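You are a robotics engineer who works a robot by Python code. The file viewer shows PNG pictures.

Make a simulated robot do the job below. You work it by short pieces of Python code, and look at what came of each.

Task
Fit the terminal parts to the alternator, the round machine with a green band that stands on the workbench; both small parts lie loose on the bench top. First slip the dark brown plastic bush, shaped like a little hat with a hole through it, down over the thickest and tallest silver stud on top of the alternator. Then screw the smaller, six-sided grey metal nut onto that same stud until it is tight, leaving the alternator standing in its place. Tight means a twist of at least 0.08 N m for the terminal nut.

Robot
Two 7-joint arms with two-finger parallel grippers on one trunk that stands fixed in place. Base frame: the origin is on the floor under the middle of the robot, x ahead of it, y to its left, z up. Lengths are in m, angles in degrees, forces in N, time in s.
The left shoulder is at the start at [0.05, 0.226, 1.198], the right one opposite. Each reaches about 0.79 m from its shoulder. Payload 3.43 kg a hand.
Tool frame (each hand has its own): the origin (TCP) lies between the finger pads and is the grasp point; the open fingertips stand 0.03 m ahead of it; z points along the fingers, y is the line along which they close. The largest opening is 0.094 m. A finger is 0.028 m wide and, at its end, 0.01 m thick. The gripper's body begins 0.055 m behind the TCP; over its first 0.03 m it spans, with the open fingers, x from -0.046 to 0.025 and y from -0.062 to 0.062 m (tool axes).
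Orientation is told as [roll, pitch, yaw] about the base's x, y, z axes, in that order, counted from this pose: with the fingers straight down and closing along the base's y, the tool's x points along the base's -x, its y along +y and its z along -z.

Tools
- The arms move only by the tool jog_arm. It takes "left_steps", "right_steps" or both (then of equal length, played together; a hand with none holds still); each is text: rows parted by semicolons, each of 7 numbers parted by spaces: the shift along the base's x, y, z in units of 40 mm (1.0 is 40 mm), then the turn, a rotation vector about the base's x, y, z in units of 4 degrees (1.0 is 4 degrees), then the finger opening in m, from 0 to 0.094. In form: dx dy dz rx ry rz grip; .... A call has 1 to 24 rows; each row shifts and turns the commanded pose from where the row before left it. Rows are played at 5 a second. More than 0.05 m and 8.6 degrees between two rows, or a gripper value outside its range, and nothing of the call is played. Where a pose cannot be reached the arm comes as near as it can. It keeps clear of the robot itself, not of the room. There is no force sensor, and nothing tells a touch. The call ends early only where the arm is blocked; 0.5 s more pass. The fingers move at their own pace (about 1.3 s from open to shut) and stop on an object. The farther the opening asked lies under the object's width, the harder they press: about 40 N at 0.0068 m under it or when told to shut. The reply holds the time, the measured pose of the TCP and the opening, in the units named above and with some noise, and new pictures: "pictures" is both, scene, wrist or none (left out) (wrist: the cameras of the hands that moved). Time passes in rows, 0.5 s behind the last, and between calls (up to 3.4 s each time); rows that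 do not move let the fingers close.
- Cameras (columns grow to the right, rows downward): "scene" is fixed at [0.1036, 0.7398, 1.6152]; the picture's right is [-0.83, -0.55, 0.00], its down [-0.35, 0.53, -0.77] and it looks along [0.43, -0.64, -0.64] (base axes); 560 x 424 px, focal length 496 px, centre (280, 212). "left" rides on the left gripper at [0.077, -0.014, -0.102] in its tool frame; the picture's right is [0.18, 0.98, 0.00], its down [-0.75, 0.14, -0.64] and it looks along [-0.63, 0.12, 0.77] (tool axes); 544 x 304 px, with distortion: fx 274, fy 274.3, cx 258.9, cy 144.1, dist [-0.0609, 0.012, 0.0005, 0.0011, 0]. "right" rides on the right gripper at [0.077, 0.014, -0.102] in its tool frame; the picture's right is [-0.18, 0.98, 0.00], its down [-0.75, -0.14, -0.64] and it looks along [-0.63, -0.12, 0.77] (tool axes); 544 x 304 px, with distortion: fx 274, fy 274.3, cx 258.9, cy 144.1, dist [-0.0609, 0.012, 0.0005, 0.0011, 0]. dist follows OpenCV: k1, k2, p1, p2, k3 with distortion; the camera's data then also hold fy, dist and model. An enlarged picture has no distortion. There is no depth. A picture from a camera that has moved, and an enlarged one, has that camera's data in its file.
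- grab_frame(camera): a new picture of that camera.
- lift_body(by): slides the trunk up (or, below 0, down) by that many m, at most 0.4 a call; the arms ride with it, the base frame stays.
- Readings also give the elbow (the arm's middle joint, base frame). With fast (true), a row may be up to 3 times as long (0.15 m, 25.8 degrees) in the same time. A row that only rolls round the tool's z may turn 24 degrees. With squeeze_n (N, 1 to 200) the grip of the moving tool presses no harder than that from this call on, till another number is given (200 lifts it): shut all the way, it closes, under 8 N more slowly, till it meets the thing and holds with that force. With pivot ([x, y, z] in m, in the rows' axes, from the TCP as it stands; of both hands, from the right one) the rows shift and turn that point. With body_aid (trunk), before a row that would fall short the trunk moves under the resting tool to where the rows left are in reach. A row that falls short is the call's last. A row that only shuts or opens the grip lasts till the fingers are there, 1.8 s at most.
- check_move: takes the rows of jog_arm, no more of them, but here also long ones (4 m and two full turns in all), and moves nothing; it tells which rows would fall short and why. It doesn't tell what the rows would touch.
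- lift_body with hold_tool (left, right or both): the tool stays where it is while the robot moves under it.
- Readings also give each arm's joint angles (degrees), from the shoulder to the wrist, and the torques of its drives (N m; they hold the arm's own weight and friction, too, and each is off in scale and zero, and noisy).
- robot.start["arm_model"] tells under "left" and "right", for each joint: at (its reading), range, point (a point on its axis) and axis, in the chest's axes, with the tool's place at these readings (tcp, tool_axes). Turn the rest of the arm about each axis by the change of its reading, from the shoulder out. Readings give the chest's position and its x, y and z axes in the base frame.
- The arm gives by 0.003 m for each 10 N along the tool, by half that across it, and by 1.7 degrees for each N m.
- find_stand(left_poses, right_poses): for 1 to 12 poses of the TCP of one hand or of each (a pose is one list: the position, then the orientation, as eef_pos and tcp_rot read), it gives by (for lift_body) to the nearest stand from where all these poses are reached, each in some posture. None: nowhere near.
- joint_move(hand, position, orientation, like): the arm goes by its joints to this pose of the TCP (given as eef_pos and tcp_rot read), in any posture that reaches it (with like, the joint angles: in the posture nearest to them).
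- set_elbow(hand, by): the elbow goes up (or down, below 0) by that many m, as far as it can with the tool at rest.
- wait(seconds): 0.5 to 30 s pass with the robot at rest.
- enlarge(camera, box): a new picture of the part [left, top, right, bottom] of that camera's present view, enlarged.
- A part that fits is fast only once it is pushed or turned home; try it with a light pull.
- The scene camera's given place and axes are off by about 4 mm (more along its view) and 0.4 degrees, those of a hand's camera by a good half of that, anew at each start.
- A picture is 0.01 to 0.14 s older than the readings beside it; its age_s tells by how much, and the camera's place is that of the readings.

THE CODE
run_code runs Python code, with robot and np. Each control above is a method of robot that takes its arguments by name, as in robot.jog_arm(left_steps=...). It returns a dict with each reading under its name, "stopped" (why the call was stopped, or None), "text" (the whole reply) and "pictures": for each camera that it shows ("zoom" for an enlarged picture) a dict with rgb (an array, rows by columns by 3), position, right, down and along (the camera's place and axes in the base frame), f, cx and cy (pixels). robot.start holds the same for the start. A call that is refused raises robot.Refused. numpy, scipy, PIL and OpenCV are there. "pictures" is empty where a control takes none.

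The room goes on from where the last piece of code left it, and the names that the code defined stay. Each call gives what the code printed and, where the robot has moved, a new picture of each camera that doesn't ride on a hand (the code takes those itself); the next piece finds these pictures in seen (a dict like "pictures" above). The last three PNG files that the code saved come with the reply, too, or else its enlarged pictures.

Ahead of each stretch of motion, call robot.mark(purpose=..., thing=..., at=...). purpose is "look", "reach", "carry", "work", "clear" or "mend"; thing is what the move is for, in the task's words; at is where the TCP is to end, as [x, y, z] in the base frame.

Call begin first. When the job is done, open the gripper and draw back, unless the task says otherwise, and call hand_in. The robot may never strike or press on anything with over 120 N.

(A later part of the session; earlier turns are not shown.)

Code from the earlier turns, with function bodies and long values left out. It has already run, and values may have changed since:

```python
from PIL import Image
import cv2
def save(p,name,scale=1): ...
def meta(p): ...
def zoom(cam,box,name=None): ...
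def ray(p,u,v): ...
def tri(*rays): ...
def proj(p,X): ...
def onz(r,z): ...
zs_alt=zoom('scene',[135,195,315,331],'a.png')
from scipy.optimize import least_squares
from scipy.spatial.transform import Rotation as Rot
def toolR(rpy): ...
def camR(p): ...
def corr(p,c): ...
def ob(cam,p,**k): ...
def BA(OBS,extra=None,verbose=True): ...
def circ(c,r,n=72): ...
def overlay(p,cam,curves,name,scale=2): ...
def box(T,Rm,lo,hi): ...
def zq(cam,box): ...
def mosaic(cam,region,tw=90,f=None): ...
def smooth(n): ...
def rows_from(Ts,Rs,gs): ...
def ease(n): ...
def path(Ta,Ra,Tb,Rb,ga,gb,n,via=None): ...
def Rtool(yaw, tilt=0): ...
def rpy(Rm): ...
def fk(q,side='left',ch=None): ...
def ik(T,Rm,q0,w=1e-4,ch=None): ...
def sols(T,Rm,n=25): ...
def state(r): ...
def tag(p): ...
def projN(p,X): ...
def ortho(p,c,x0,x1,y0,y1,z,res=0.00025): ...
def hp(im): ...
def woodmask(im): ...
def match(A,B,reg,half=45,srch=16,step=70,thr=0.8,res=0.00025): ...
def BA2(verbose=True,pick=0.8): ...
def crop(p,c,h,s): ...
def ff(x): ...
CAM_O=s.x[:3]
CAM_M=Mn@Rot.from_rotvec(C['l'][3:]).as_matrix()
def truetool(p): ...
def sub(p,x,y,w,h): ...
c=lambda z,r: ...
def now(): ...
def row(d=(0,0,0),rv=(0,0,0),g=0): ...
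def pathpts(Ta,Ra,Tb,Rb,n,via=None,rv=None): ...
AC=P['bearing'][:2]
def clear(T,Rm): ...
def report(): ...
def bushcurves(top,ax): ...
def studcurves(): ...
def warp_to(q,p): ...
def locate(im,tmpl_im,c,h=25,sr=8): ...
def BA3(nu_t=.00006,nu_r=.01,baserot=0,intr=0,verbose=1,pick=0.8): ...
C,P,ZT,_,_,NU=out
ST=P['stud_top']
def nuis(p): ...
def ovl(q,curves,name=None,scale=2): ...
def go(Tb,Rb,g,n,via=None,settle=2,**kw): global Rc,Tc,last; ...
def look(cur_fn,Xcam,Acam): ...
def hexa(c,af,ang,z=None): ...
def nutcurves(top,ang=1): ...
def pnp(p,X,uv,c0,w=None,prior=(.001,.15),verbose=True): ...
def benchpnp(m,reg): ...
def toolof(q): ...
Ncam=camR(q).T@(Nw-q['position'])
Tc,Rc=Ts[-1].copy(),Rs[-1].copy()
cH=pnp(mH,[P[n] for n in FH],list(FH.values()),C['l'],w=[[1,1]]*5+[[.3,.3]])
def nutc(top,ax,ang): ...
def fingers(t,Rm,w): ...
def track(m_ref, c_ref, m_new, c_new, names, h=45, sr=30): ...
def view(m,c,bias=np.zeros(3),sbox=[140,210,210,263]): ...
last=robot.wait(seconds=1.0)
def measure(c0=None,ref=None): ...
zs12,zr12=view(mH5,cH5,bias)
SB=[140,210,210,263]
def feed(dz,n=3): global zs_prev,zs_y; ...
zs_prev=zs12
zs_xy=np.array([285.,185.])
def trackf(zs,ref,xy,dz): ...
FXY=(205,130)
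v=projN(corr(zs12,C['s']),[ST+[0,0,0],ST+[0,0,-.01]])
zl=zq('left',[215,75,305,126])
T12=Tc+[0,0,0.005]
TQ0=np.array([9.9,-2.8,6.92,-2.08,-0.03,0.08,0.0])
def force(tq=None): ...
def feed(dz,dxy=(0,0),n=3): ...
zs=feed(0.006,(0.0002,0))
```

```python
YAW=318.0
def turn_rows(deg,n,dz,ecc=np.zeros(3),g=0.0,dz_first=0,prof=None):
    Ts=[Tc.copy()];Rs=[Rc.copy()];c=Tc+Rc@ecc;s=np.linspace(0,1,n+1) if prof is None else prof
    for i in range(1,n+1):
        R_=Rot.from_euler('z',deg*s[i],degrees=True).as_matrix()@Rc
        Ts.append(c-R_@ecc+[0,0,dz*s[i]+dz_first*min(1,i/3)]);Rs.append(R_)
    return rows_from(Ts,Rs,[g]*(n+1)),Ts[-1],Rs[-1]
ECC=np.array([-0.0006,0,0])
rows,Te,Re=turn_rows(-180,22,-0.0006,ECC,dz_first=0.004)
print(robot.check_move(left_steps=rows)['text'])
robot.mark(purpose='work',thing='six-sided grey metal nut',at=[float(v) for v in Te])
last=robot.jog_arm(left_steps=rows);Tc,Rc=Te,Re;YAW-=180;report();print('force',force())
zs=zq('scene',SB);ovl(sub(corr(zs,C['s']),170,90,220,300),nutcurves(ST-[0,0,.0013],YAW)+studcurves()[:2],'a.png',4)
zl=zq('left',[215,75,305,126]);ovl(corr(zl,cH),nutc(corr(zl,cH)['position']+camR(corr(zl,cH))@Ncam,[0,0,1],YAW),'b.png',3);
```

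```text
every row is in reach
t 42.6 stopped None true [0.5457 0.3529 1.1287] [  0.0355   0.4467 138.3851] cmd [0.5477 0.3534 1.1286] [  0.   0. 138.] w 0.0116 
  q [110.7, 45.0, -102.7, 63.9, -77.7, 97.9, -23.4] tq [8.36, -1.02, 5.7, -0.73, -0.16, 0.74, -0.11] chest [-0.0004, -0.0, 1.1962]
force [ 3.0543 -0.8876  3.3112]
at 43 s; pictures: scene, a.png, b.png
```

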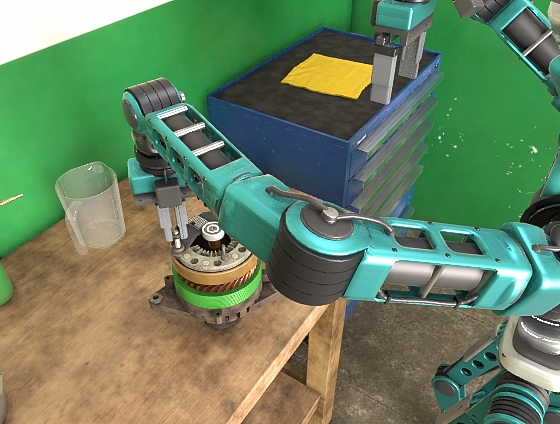

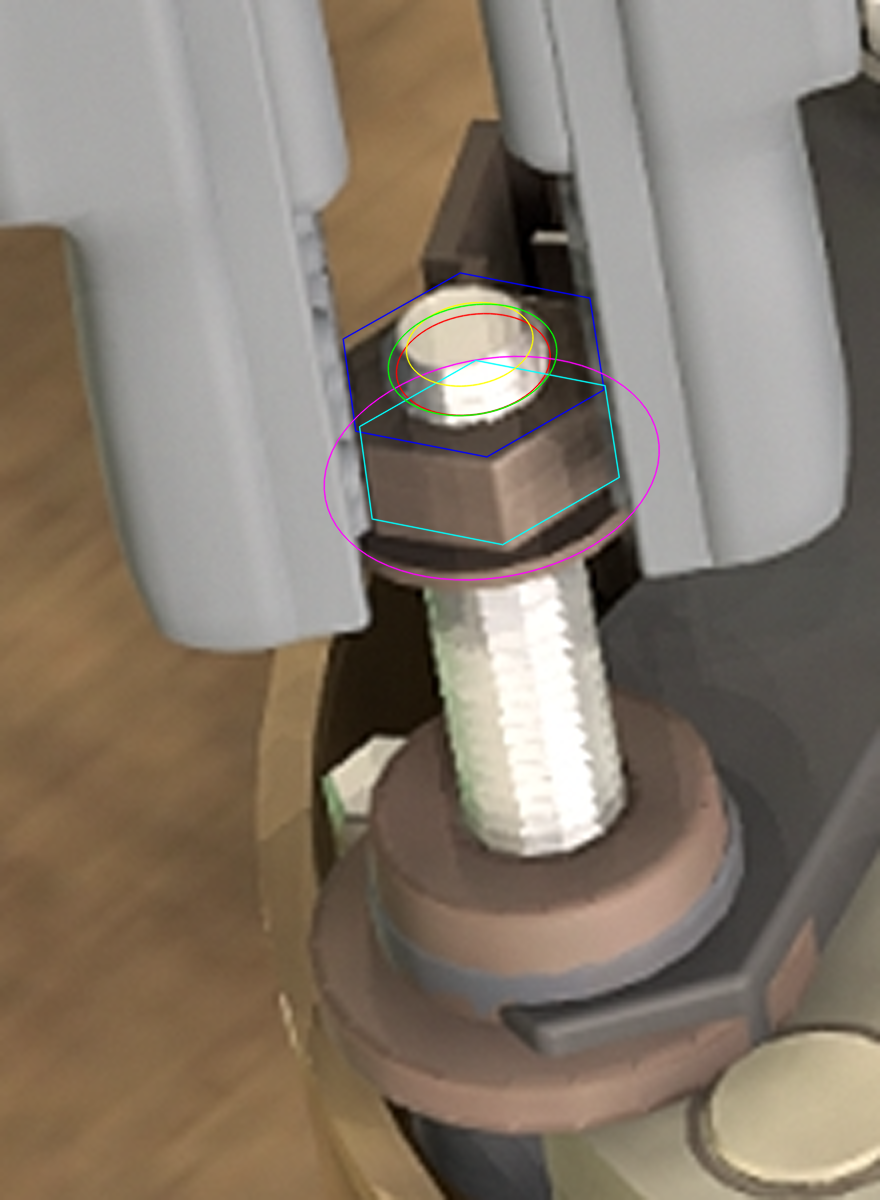

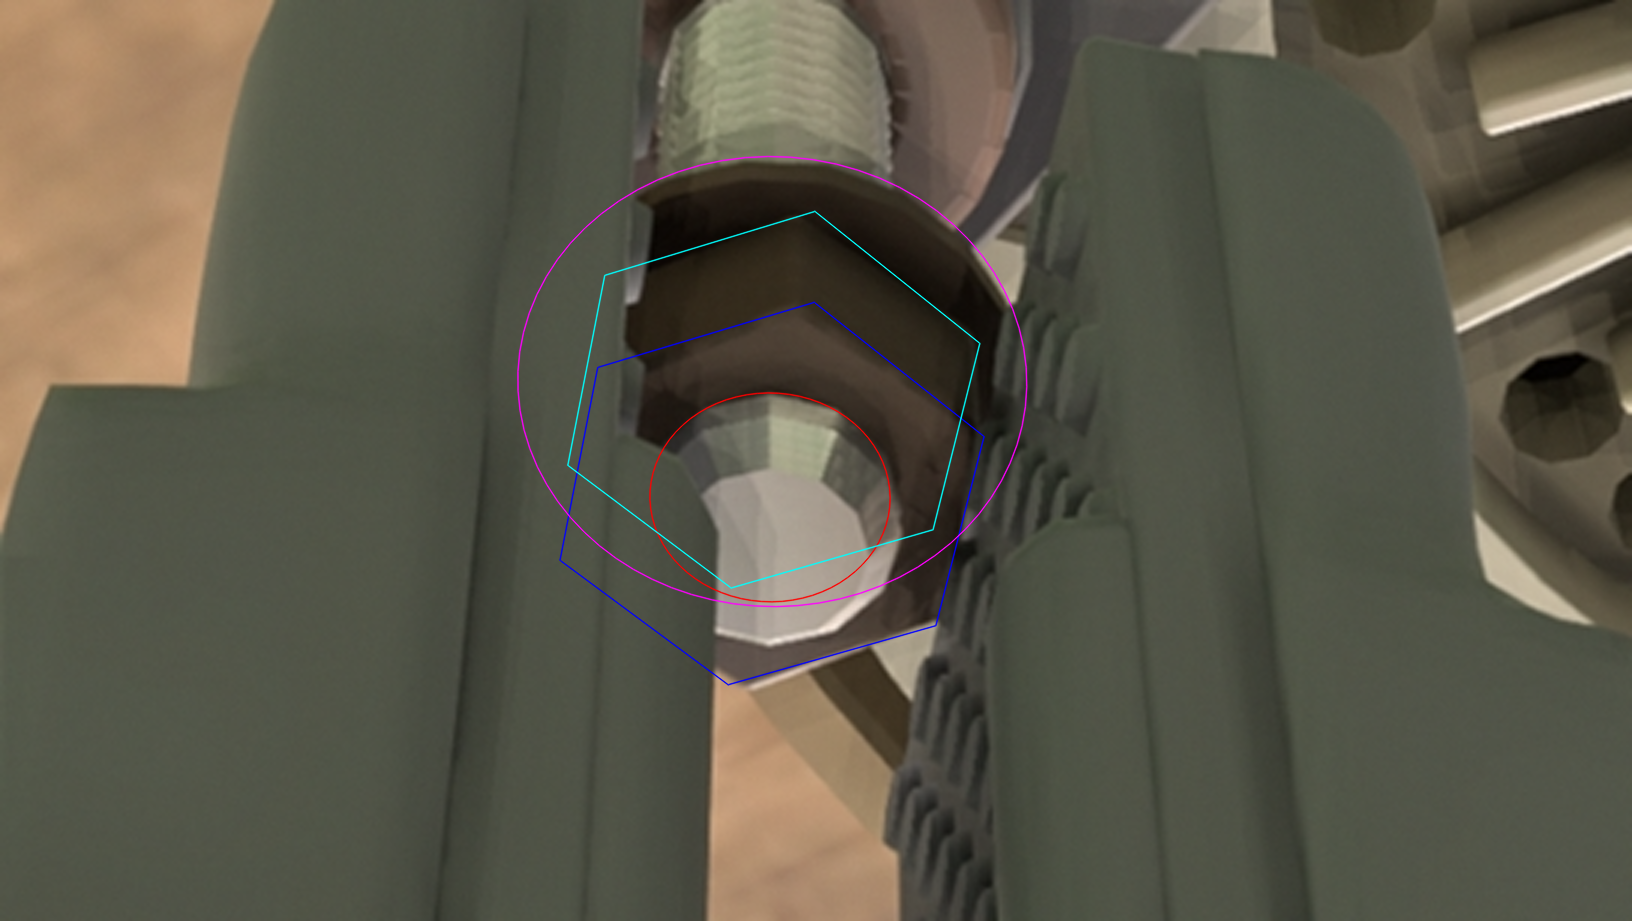

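```python
def altpose(verbose=True):
    z=zq('scene',[135,195,315,331]);pts={'dot1':(162,191),'dot2':(223,212),'dot3':(312,189),'hole':(186,207),'hole2':(259,212),'sstud':(280,190),'bearing':(243,104),'ear2':(64,323),'lug3':(102,262),'lug2':(263,370),'ear':(436,279),'slot':(352,357),'pulley':(270,412)}
    zz={'dot1':1.065,'dot2':1.065,'dot3':1.065,'hole':1.0645,'hole2':1.0645,'sstud':1.07,'bearing':1.087,'ear2':.9544,'lug3':.9785,'lug2':.9785,'ear':.9544,'slot':.94,'pulley':.88}
    q=corr(zs_alt,C['s']);X=[];D=[]
    for n,c in pts.items():
        h=14 if n!='pulley' else 6
        if n=='pulley': continue
        l=locate(z['rgb'],zs_alt['rgb'],c,h,10)
        if l[2]>0.85: X.append(onz(ray(q,*c),zz[n]));D.append(l[:2])
        if verbose: print(n,np.round(l,2),end='; ')
    X=np.array(X);D=np.array(D);c0=np.array([AC[0],AC[1],ZT])
    def mv(x,X): return c0+(X-c0)@Rot.from_rotvec(x[2:5]).as_matrix().T+[x[0],x[1],0]
    s=least_squares(lambda x:np.r_[(projN(q,mv(x,X))-projN(q,X)-D).ravel()/0.1,x[:2]/0.002,x[2:4]/0.01],np.zeros(5),x_scale=.001,loss='soft_l1')
    print('\nalternator shift mm',s.x[:2]*1000,'rot deg',np.degrees(s.x[2:]),'stud top moved',(mv(s.x,ST[None])[0]-ST)*1000,'n',len(X))
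    return mv(s.x,ST[None])[0]
AC=P['bearing'][:2]
altpose()
```

```text
dot1 [-1.88 -1.29  0.88]; dot2 [-2.93 -0.07  0.88]; dot3 [-2.03  1.19  0.89]; hole [-2.49 -0.91  0.96]; hole2 [-3.04  0.57  0.95]; sstud [-2.21  0.89  0.9 ]; bearing [0.03 0.01 0.99]; ear2 [-0.56 -3.87  0.97]; lug3 [ 0.26 -2.93  0.98]; lug2 [-4.15  0.25  0.97]; ear [0.14 3.96 0.27]; slot [-2.67  2.21  0.94]; 
alternator shift mm [0.0084 0.0616] rot deg [ 0.0089 -0.0142 -1.4849] stud top moved [ 1.3408 -0.6785  0.0151] n 11
at 43 s; pictures: 380_zoom.png
```

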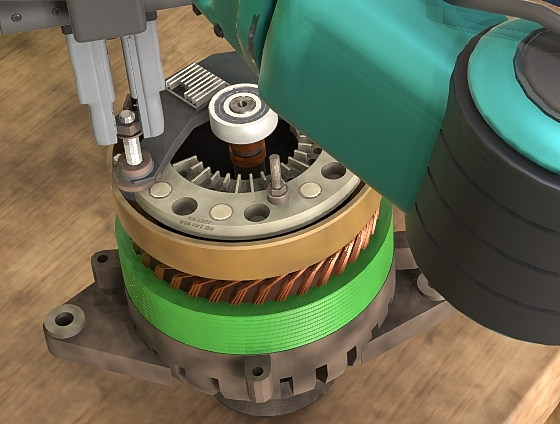

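```python
TQ=[]
for i in range(5):
    last=robot.wait(seconds=0.5);TQ.append(last['left_joint torques']);print(last['left_joint torques'],last['left_tcp_rot'],last['left_width'],last['left_joint angles'][-1])
print(np.mean(TQ,0),force(np.mean(TQ,0)))
STn=altpose(False)
zl=zq('left',[215,75,305,126]);zlA=zl
Image.fromarray(np.clip((cv2.resize(zl['rgb'][40:260,150:370],None,fx=5,fy=5,interpolation=cv2.INTER_CUBIC)/255.)**0.6*255,0,255).astype(np.uint8)).save('b.png')
zs=zq('scene',SB);zsA=zs
ovl(sub(corr(zs,C['s']),220,120,140,140),nutcurves(STn-[0,0,.002],YAW+3)+[circ(STn,.003)],'a.png',7);
```

```text
[8.62, -1.21, 5.65, -0.69, -0.13, 0.72, -0.09] [0.1, 0.5, 138.3] 0.0116 -23.4
[8.83, -1.08, 5.57, -0.48, -0.05, 0.61, -0.05] [0.0, 0.6, 138.3] 0.0116 -23.4
[8.48, -1.29, 5.65, -1.07, -0.04, 0.74, -0.12] [0.0, 0.6, 138.3] 0.0116 -23.4
[8.47, -1.63, 5.66, -1.31, -0.08, 0.8, -0.12] [0.0, 0.6, 138.3] 0.0116 -23.4
[8.56, -1.67, 5.61, -0.97, -0.13, 0.77, -0.09] [0.1, 0.6, 138.3] 0.0116 -23.4
[ 8.592 -1.376  5.628 -0.904 -0.086  0.728 -0.094] [ 3.038  -0.6948  3.0758]

alternator shift mm [ 0.0838 -0.1612] rot deg [-0.0528 -0.0241 -1.3535] stud top moved [ 1.2576 -0.5923 -0.0381] n 11
at 45 s; pictures: scene, b.png, a.png
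```

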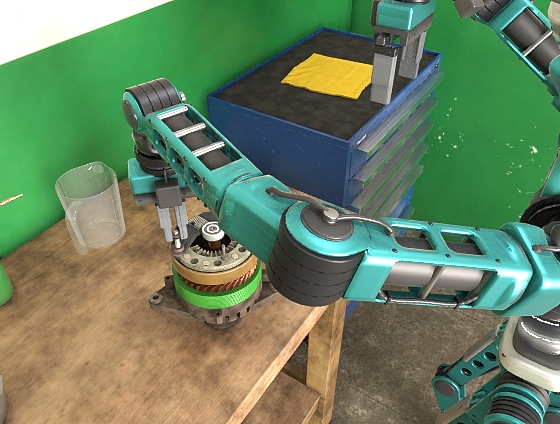

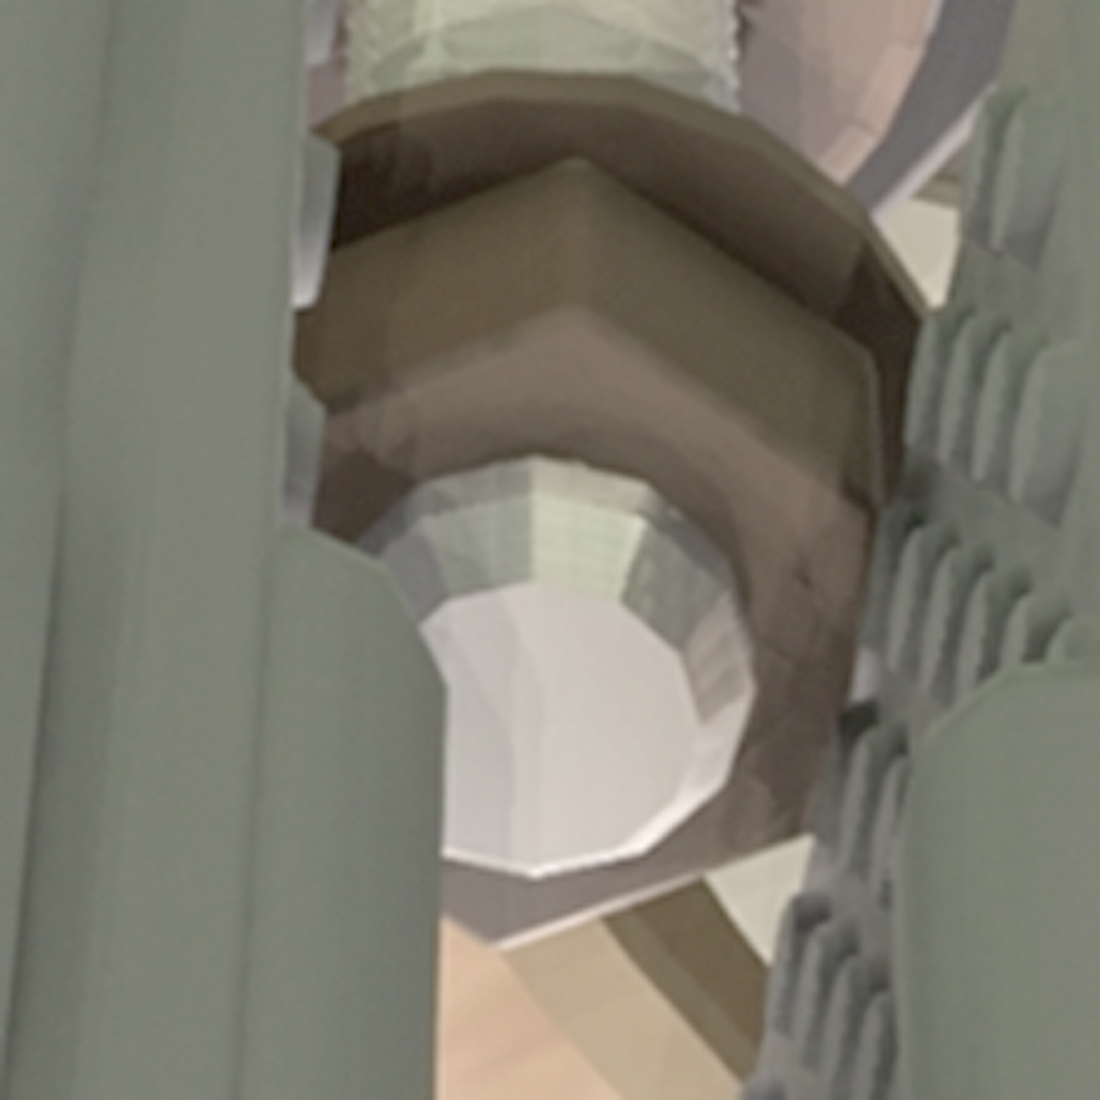

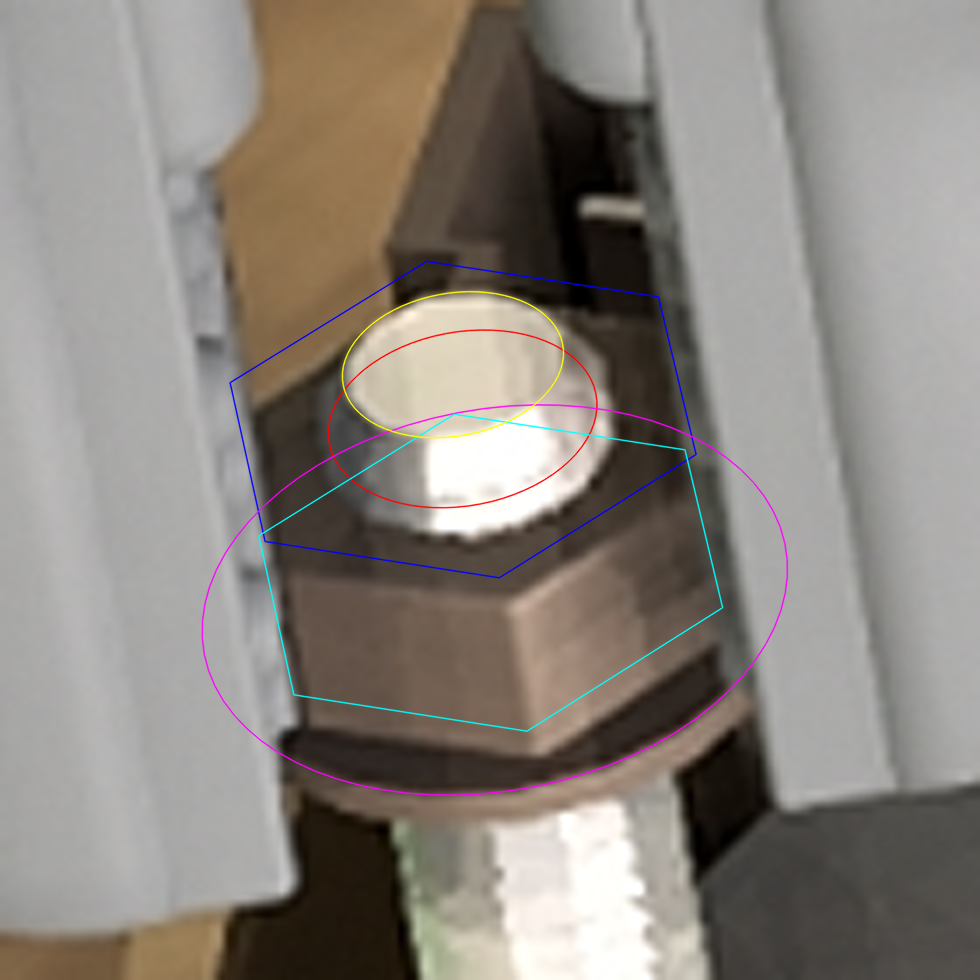

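```python
def loads(n=4):
    global last
    TQ=[last['left_joint torques']]
    for i in range(n):
        last=robot.wait(seconds=0.5);TQ.append(last['left_joint torques'])
    m=np.mean(TQ,0);print('tq',m,'F',force(m),'rot',last['left_tcp_rot'],'w',last['left_width'])
def lpic(name='b.png'):
    zl=zq('left',[215,75,305,126])
    Image.fromarray(np.clip((cv2.resize(zl['rgb'][40:260,150:370],None,fx=5,fy=5,interpolation=cv2.INTER_CUBIC)/255.)**0.6*255,0,255).astype(np.uint8)).save(name);return zl
rows,Te,Re=turn_rows(-24,4,-0.0001)
robot.mark(purpose='work',thing='six-sided grey metal nut',at=[float(v) for v in Te])
last=robot.jog_arm(left_steps=rows);Tc,Rc=Te,Re;YAW-=24;report();loads(3)
STn=altpose(False);zlB=lpic()
zs=zq('scene',SB);zsB=zs
ovl(sub(corr(zs,C['s']),220,120,140,140),nutcurves(STn-[0,0,.003],YAW+3)+[circ(STn,.003)],'a.png',7);
```

```text
t 46.4 stopped None true [0.5466 0.3527 1.1302] [  0.0136   0.5608 114.1368] cmd [0.5477 0.3534 1.1285] [  0.   0. 114.] w 0.0116 
  q [109.7, 45.1, -100.9, 63.9, -78.7, 98.5, -47.4] tq [9.4, -1.37, 5.28, -1.02, -0.55, 0.87, -0.11] chest [-0.0004, -0.0002, 1.1962]
tq [ 9.2625 -1.01    5.735  -1.17   -0.4325  0.73   -0.105 ] F [ 2.5777 -2.0527  1.909 ] rot [-0.2, 0.2, 114.0] w 0.0116

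alternator shift mm [ 0.1689 -0.043 ] rot deg [-0.0214 -0.0439 -1.7688] stud top moved [ 1.6489 -0.7998  0.0009] n 10
at 48 s; pictures: scene, b.png, a.png
```

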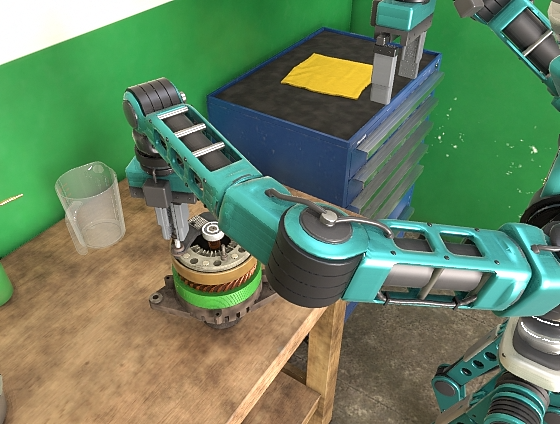

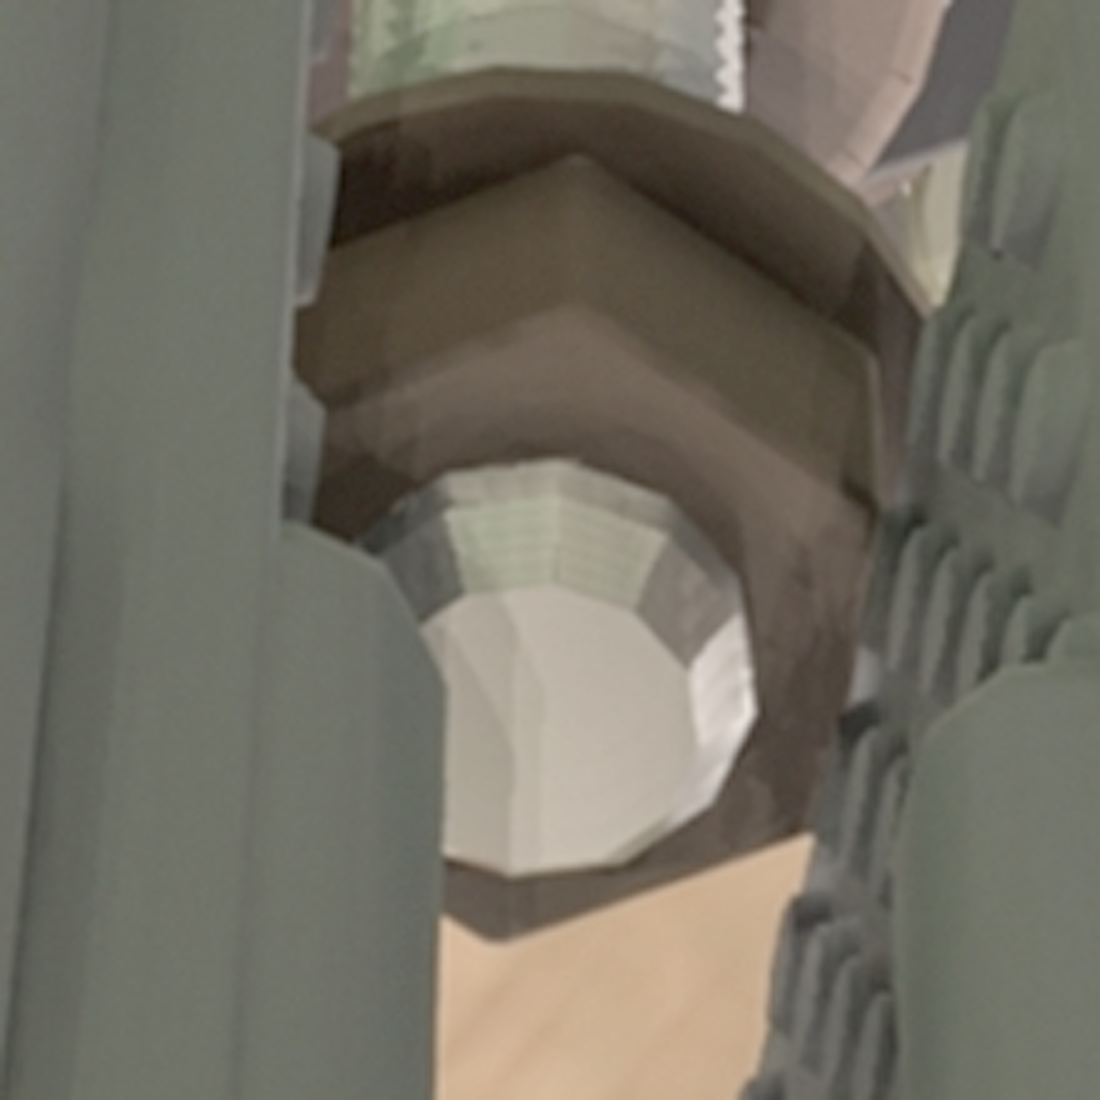

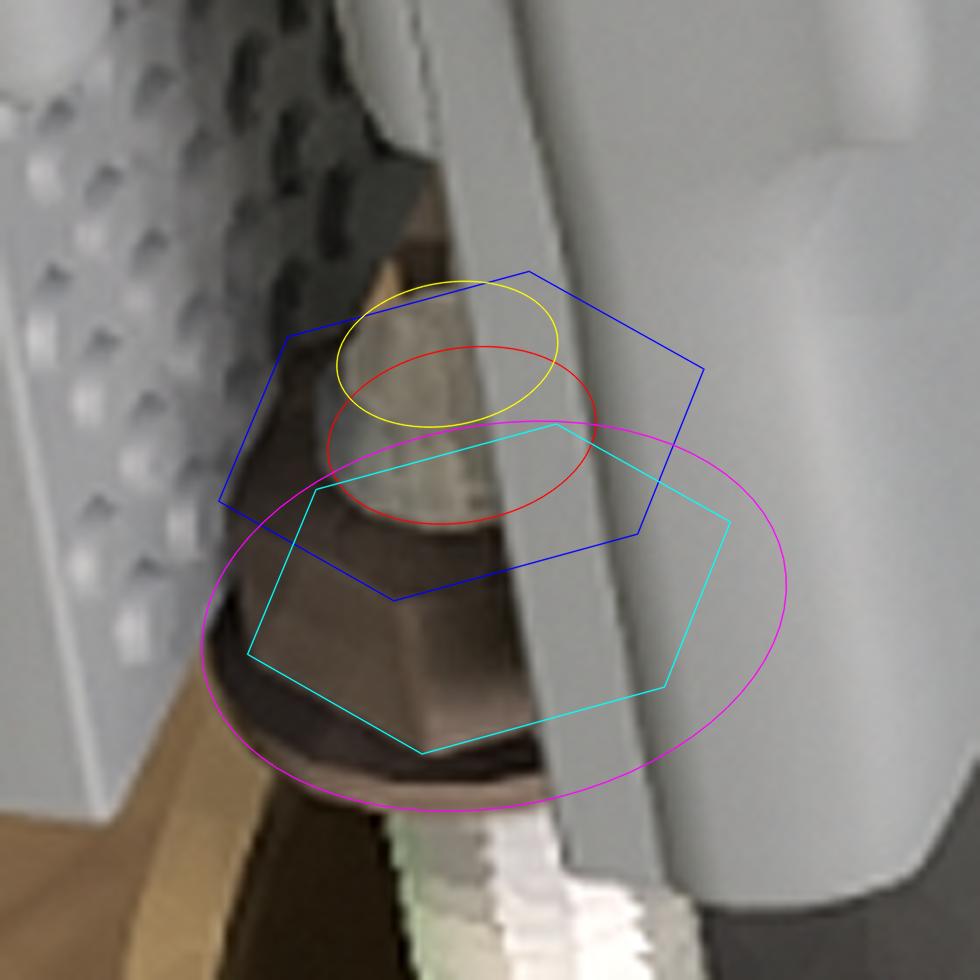

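```python
rows,Te,Re=turn_rows(-96,12,-0.0003)
robot.mark(purpose='work',thing='six-sided grey metal nut',at=[float(v) for v in Te])
last=robot.jog_arm(left_steps=rows);Tc,Rc=Te,Re;YAW-=96;report();loads(3)
STn=altpose(False);zlC=lpic()
zr=zq('right',[454,100,544,151])
ovl(sub(corr(zr,C['r']),110,60,200,160),nutcurves(STn-[0,0,.0034],YAW+3)+[circ(STn,.003)],'a.png',6);
```

```text
t 50.8 stopped None true [0.5478 0.3528 1.1285] [-0.1898  0.1679 18.0596] cmd [0.5477 0.3534 1.1282] [ 0.  0. 18.] w 0.0116 
  q [107.8, 44.9, -97.2, 63.2, -80.8, 100.5, -143.5] tq [9.09, -0.89, 5.77, -1.64, -0.59, 0.49, -0.09] chest [0.0006, -0.0009, 1.1956]
tq [ 9.12   -0.7675  5.7225 -1.2725 -0.4775  0.735  -0.1025] F [ 2.532  -2.3102  1.9964] rot [-0.2, 0.1, 18.1] w 0.0116

alternator shift mm [-0.0158  0.137 ] rot deg [ 0.0212  0.0006 -2.7815] stud top moved [ 2.5714 -1.2975  0.0194] n 8
at 52 s; pictures: scene, b.png, a.png
```

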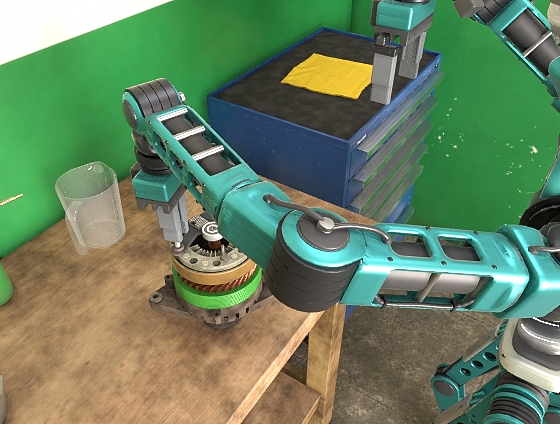

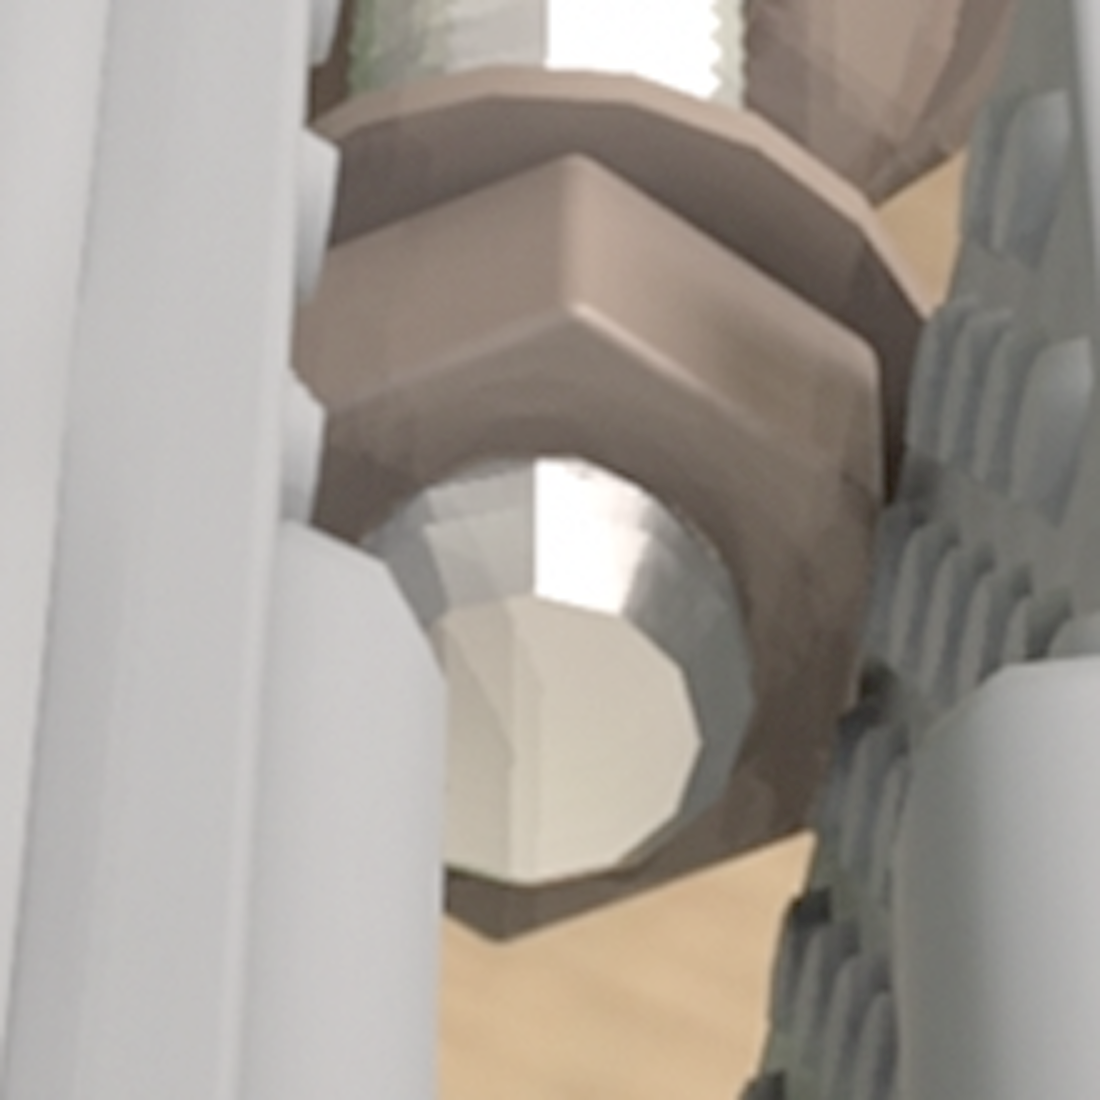

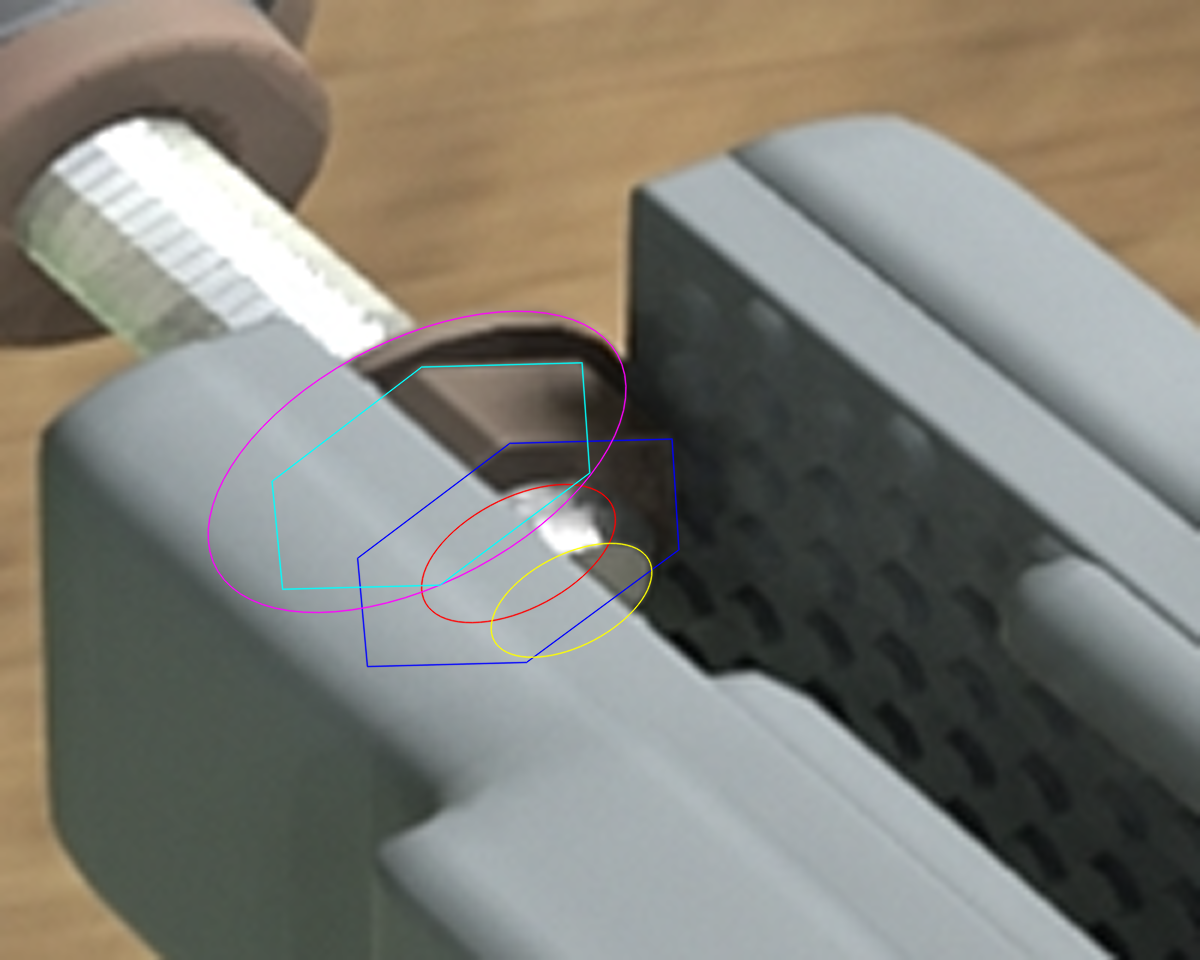

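```python
def roll_rows(deg,n,g,d=(0,0,0)): return '; '.join([row(np.array(d)/n,(0,0,deg/n),g)]*n)
try: print(robot.check_move(left_steps=roll_rows(303,13,0.022,(0.002,-0.001,-0.001)))['text'])
except robot.Refused as e: print('refused',e)
robot.mark(purpose='work',thing='six-sided grey metal nut',at=[float(v) for v in Tc])
last=robot.jog_arm(left_steps=row(g=0.022)+'; '+roll_rows(303,13,0.022)+'; '+row(g=0.022));YAW+=303;Rc=Rtool(YAW);report();loads(1)
STn=altpose(False);zl=zq('left',[215,75,305,126])
def tool_overlay(zl,top_t,ang,name):
    q=dict(zl);q['position']=CAM_O;q['right'],q['down'],q['along']=CAM_M.T
    F=np.diag([-1.,1,-1]);top=F@np.array(top_t)
    return ovl(q,[c@F for c in nutcurves(top,ang)],name,3)
tool_overlay(zl,[0,0,0.0256],0,'b.png')
zs=zq('scene',SB)
ovl(sub(corr(zs,C['s']),190,100,200,200),nutcurves(STn-[0,0,.0034],YAW)+[circ(STn,.003)],'a.png',5);
```

```text
every row is in reach
t 55.8 stopped None true [0.5469 0.3518 1.1277] [  0.2874   0.0449 -38.6551] cmd [0.5477 0.3534 1.1282] [  0.   0. -39.] w 0.0227 
  q [115.5, 43.8, -112.6, 64.1, -72.0, 94.0, 158.7] tq [10.07, -2.98, 6.91, -2.29, 0.0, 0.14, -0.01] chest [-0.0004, -0.0009, 1.1996]
tq [ 9.83  -2.86   7.005 -2.13  -0.015  0.1   -0.005] F [ 0.0781  0.0349 -0.1167] rot [0.1, -0.1, -38.8] w 0.0227

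alternator shift mm [-0.0309  0.0087] rot deg [-0.0068 -0.0021 -2.9765] stud top moved [ 2.7274 -1.414  -0.0053] n 9
at 56 s; pictures: scene, b.png, a.png
```

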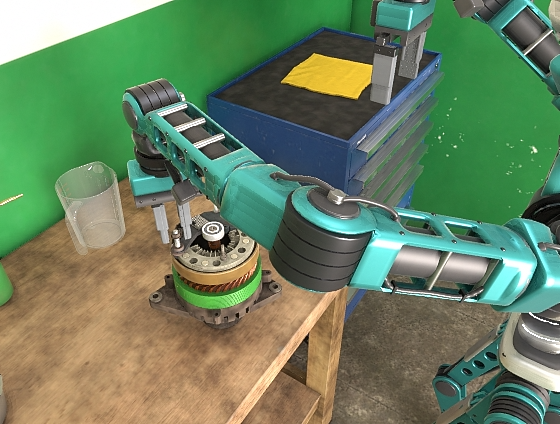

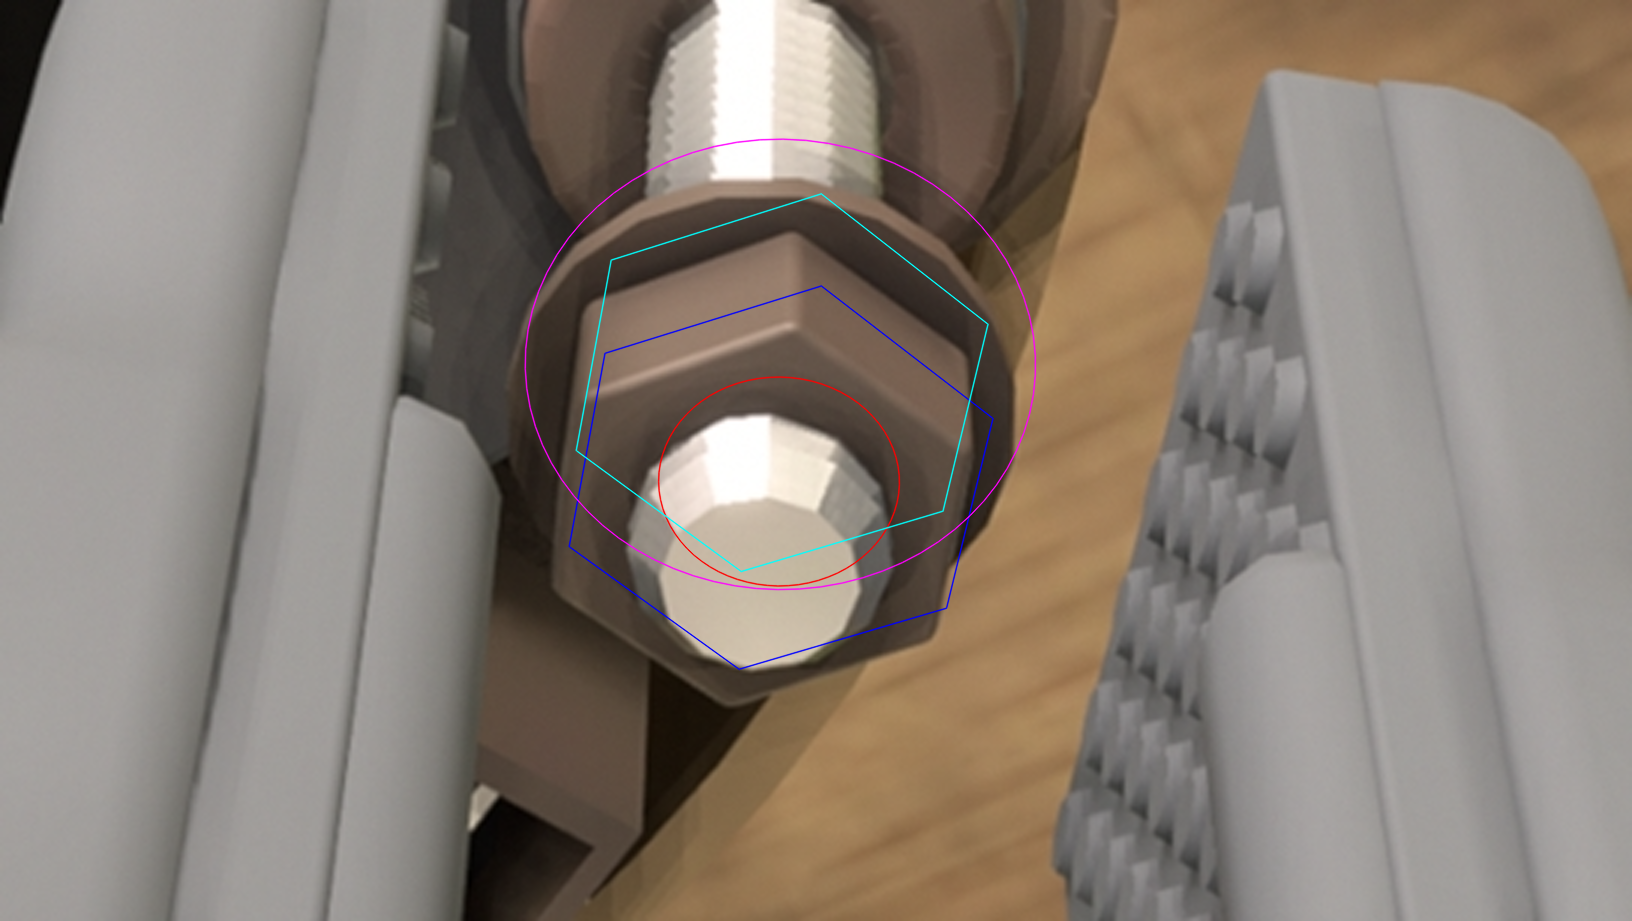

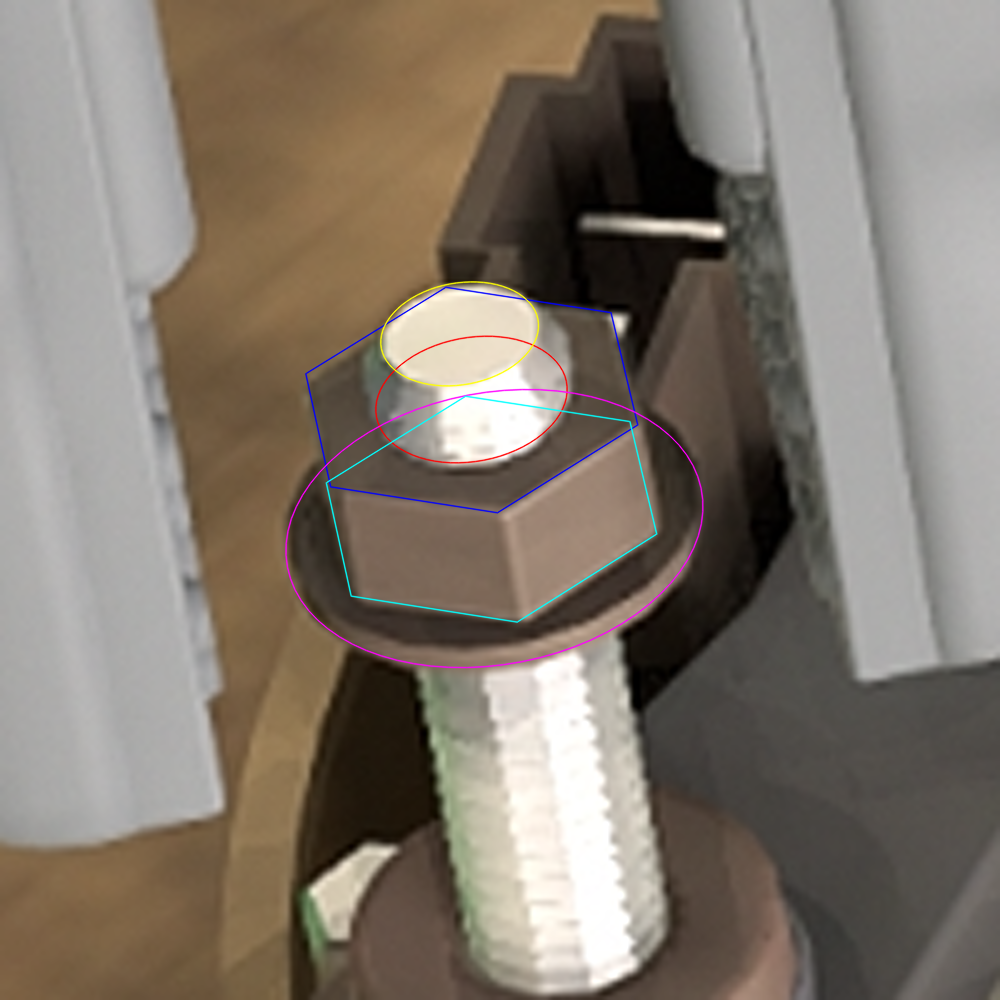

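```python
TAN=np.array([0.894,-0.447,0]);RAD=np.array([0.447,0.894,0])
zs_ref=zs;zl_ref=zl;STref=STn
d0=np.array([0.0,-0.0004,0.0007]);d1=-0.002*TAN
rows=row(d0,g=0.018)+'; '+row(g=0.0)+'; '+roll_rows(-303*4/13,4,0.0,d1)+'; '+roll_rows(-303*9/13,9,0.0)
robot.mark(purpose='work',thing='six-sided grey metal nut',at=[float(v) for v in Tc+d0+d1])
last=robot.jog_arm(left_steps=rows,squeeze_n=25);Tc=Tc+d0+d1;YAW-=303;Rc=Rtool(YAW);report();loads(2)
STn=altpose(False);zlD=lpic()
zr=zq('right',[454,100,544,151])
ovl(sub(corr(zr,C['r']),110,60,200,160),nutcurves(STn-[0,0,.0045],YAW+3)+[circ(STn,.003)],'a.png',6);
```

```text
t 60.1 stopped None true [0.5472 0.3531 1.1265] [-0.2206  0.1086 18.0349] cmd [0.5459 0.3539 1.1289] [ 0.  0. 18.] w 0.0114 
  q [107.8, 45.7, -97.8, 64.6, -80.6, 99.7, -143.1] tq [10.52, -0.3, 7.54, -1.74, -0.44, 0.96, -0.12] chest [-0.0, -0.0011, 1.1993]
tq [10.6633 -0.5333  7.28   -1.69   -0.45    0.8933 -0.1033] F [ 3.1709 -2.5611 -2.5889] rot [-0.4, 0.1, 18.0] w 0.0114

alternator shift mm [ 0.1072 -0.1296] rot deg [-0.0534 -0.0261 -1.8348] stud top moved [ 1.7211 -0.793  -0.0375] n 11
at 61 s; pictures: scene, b.png, a.png
```

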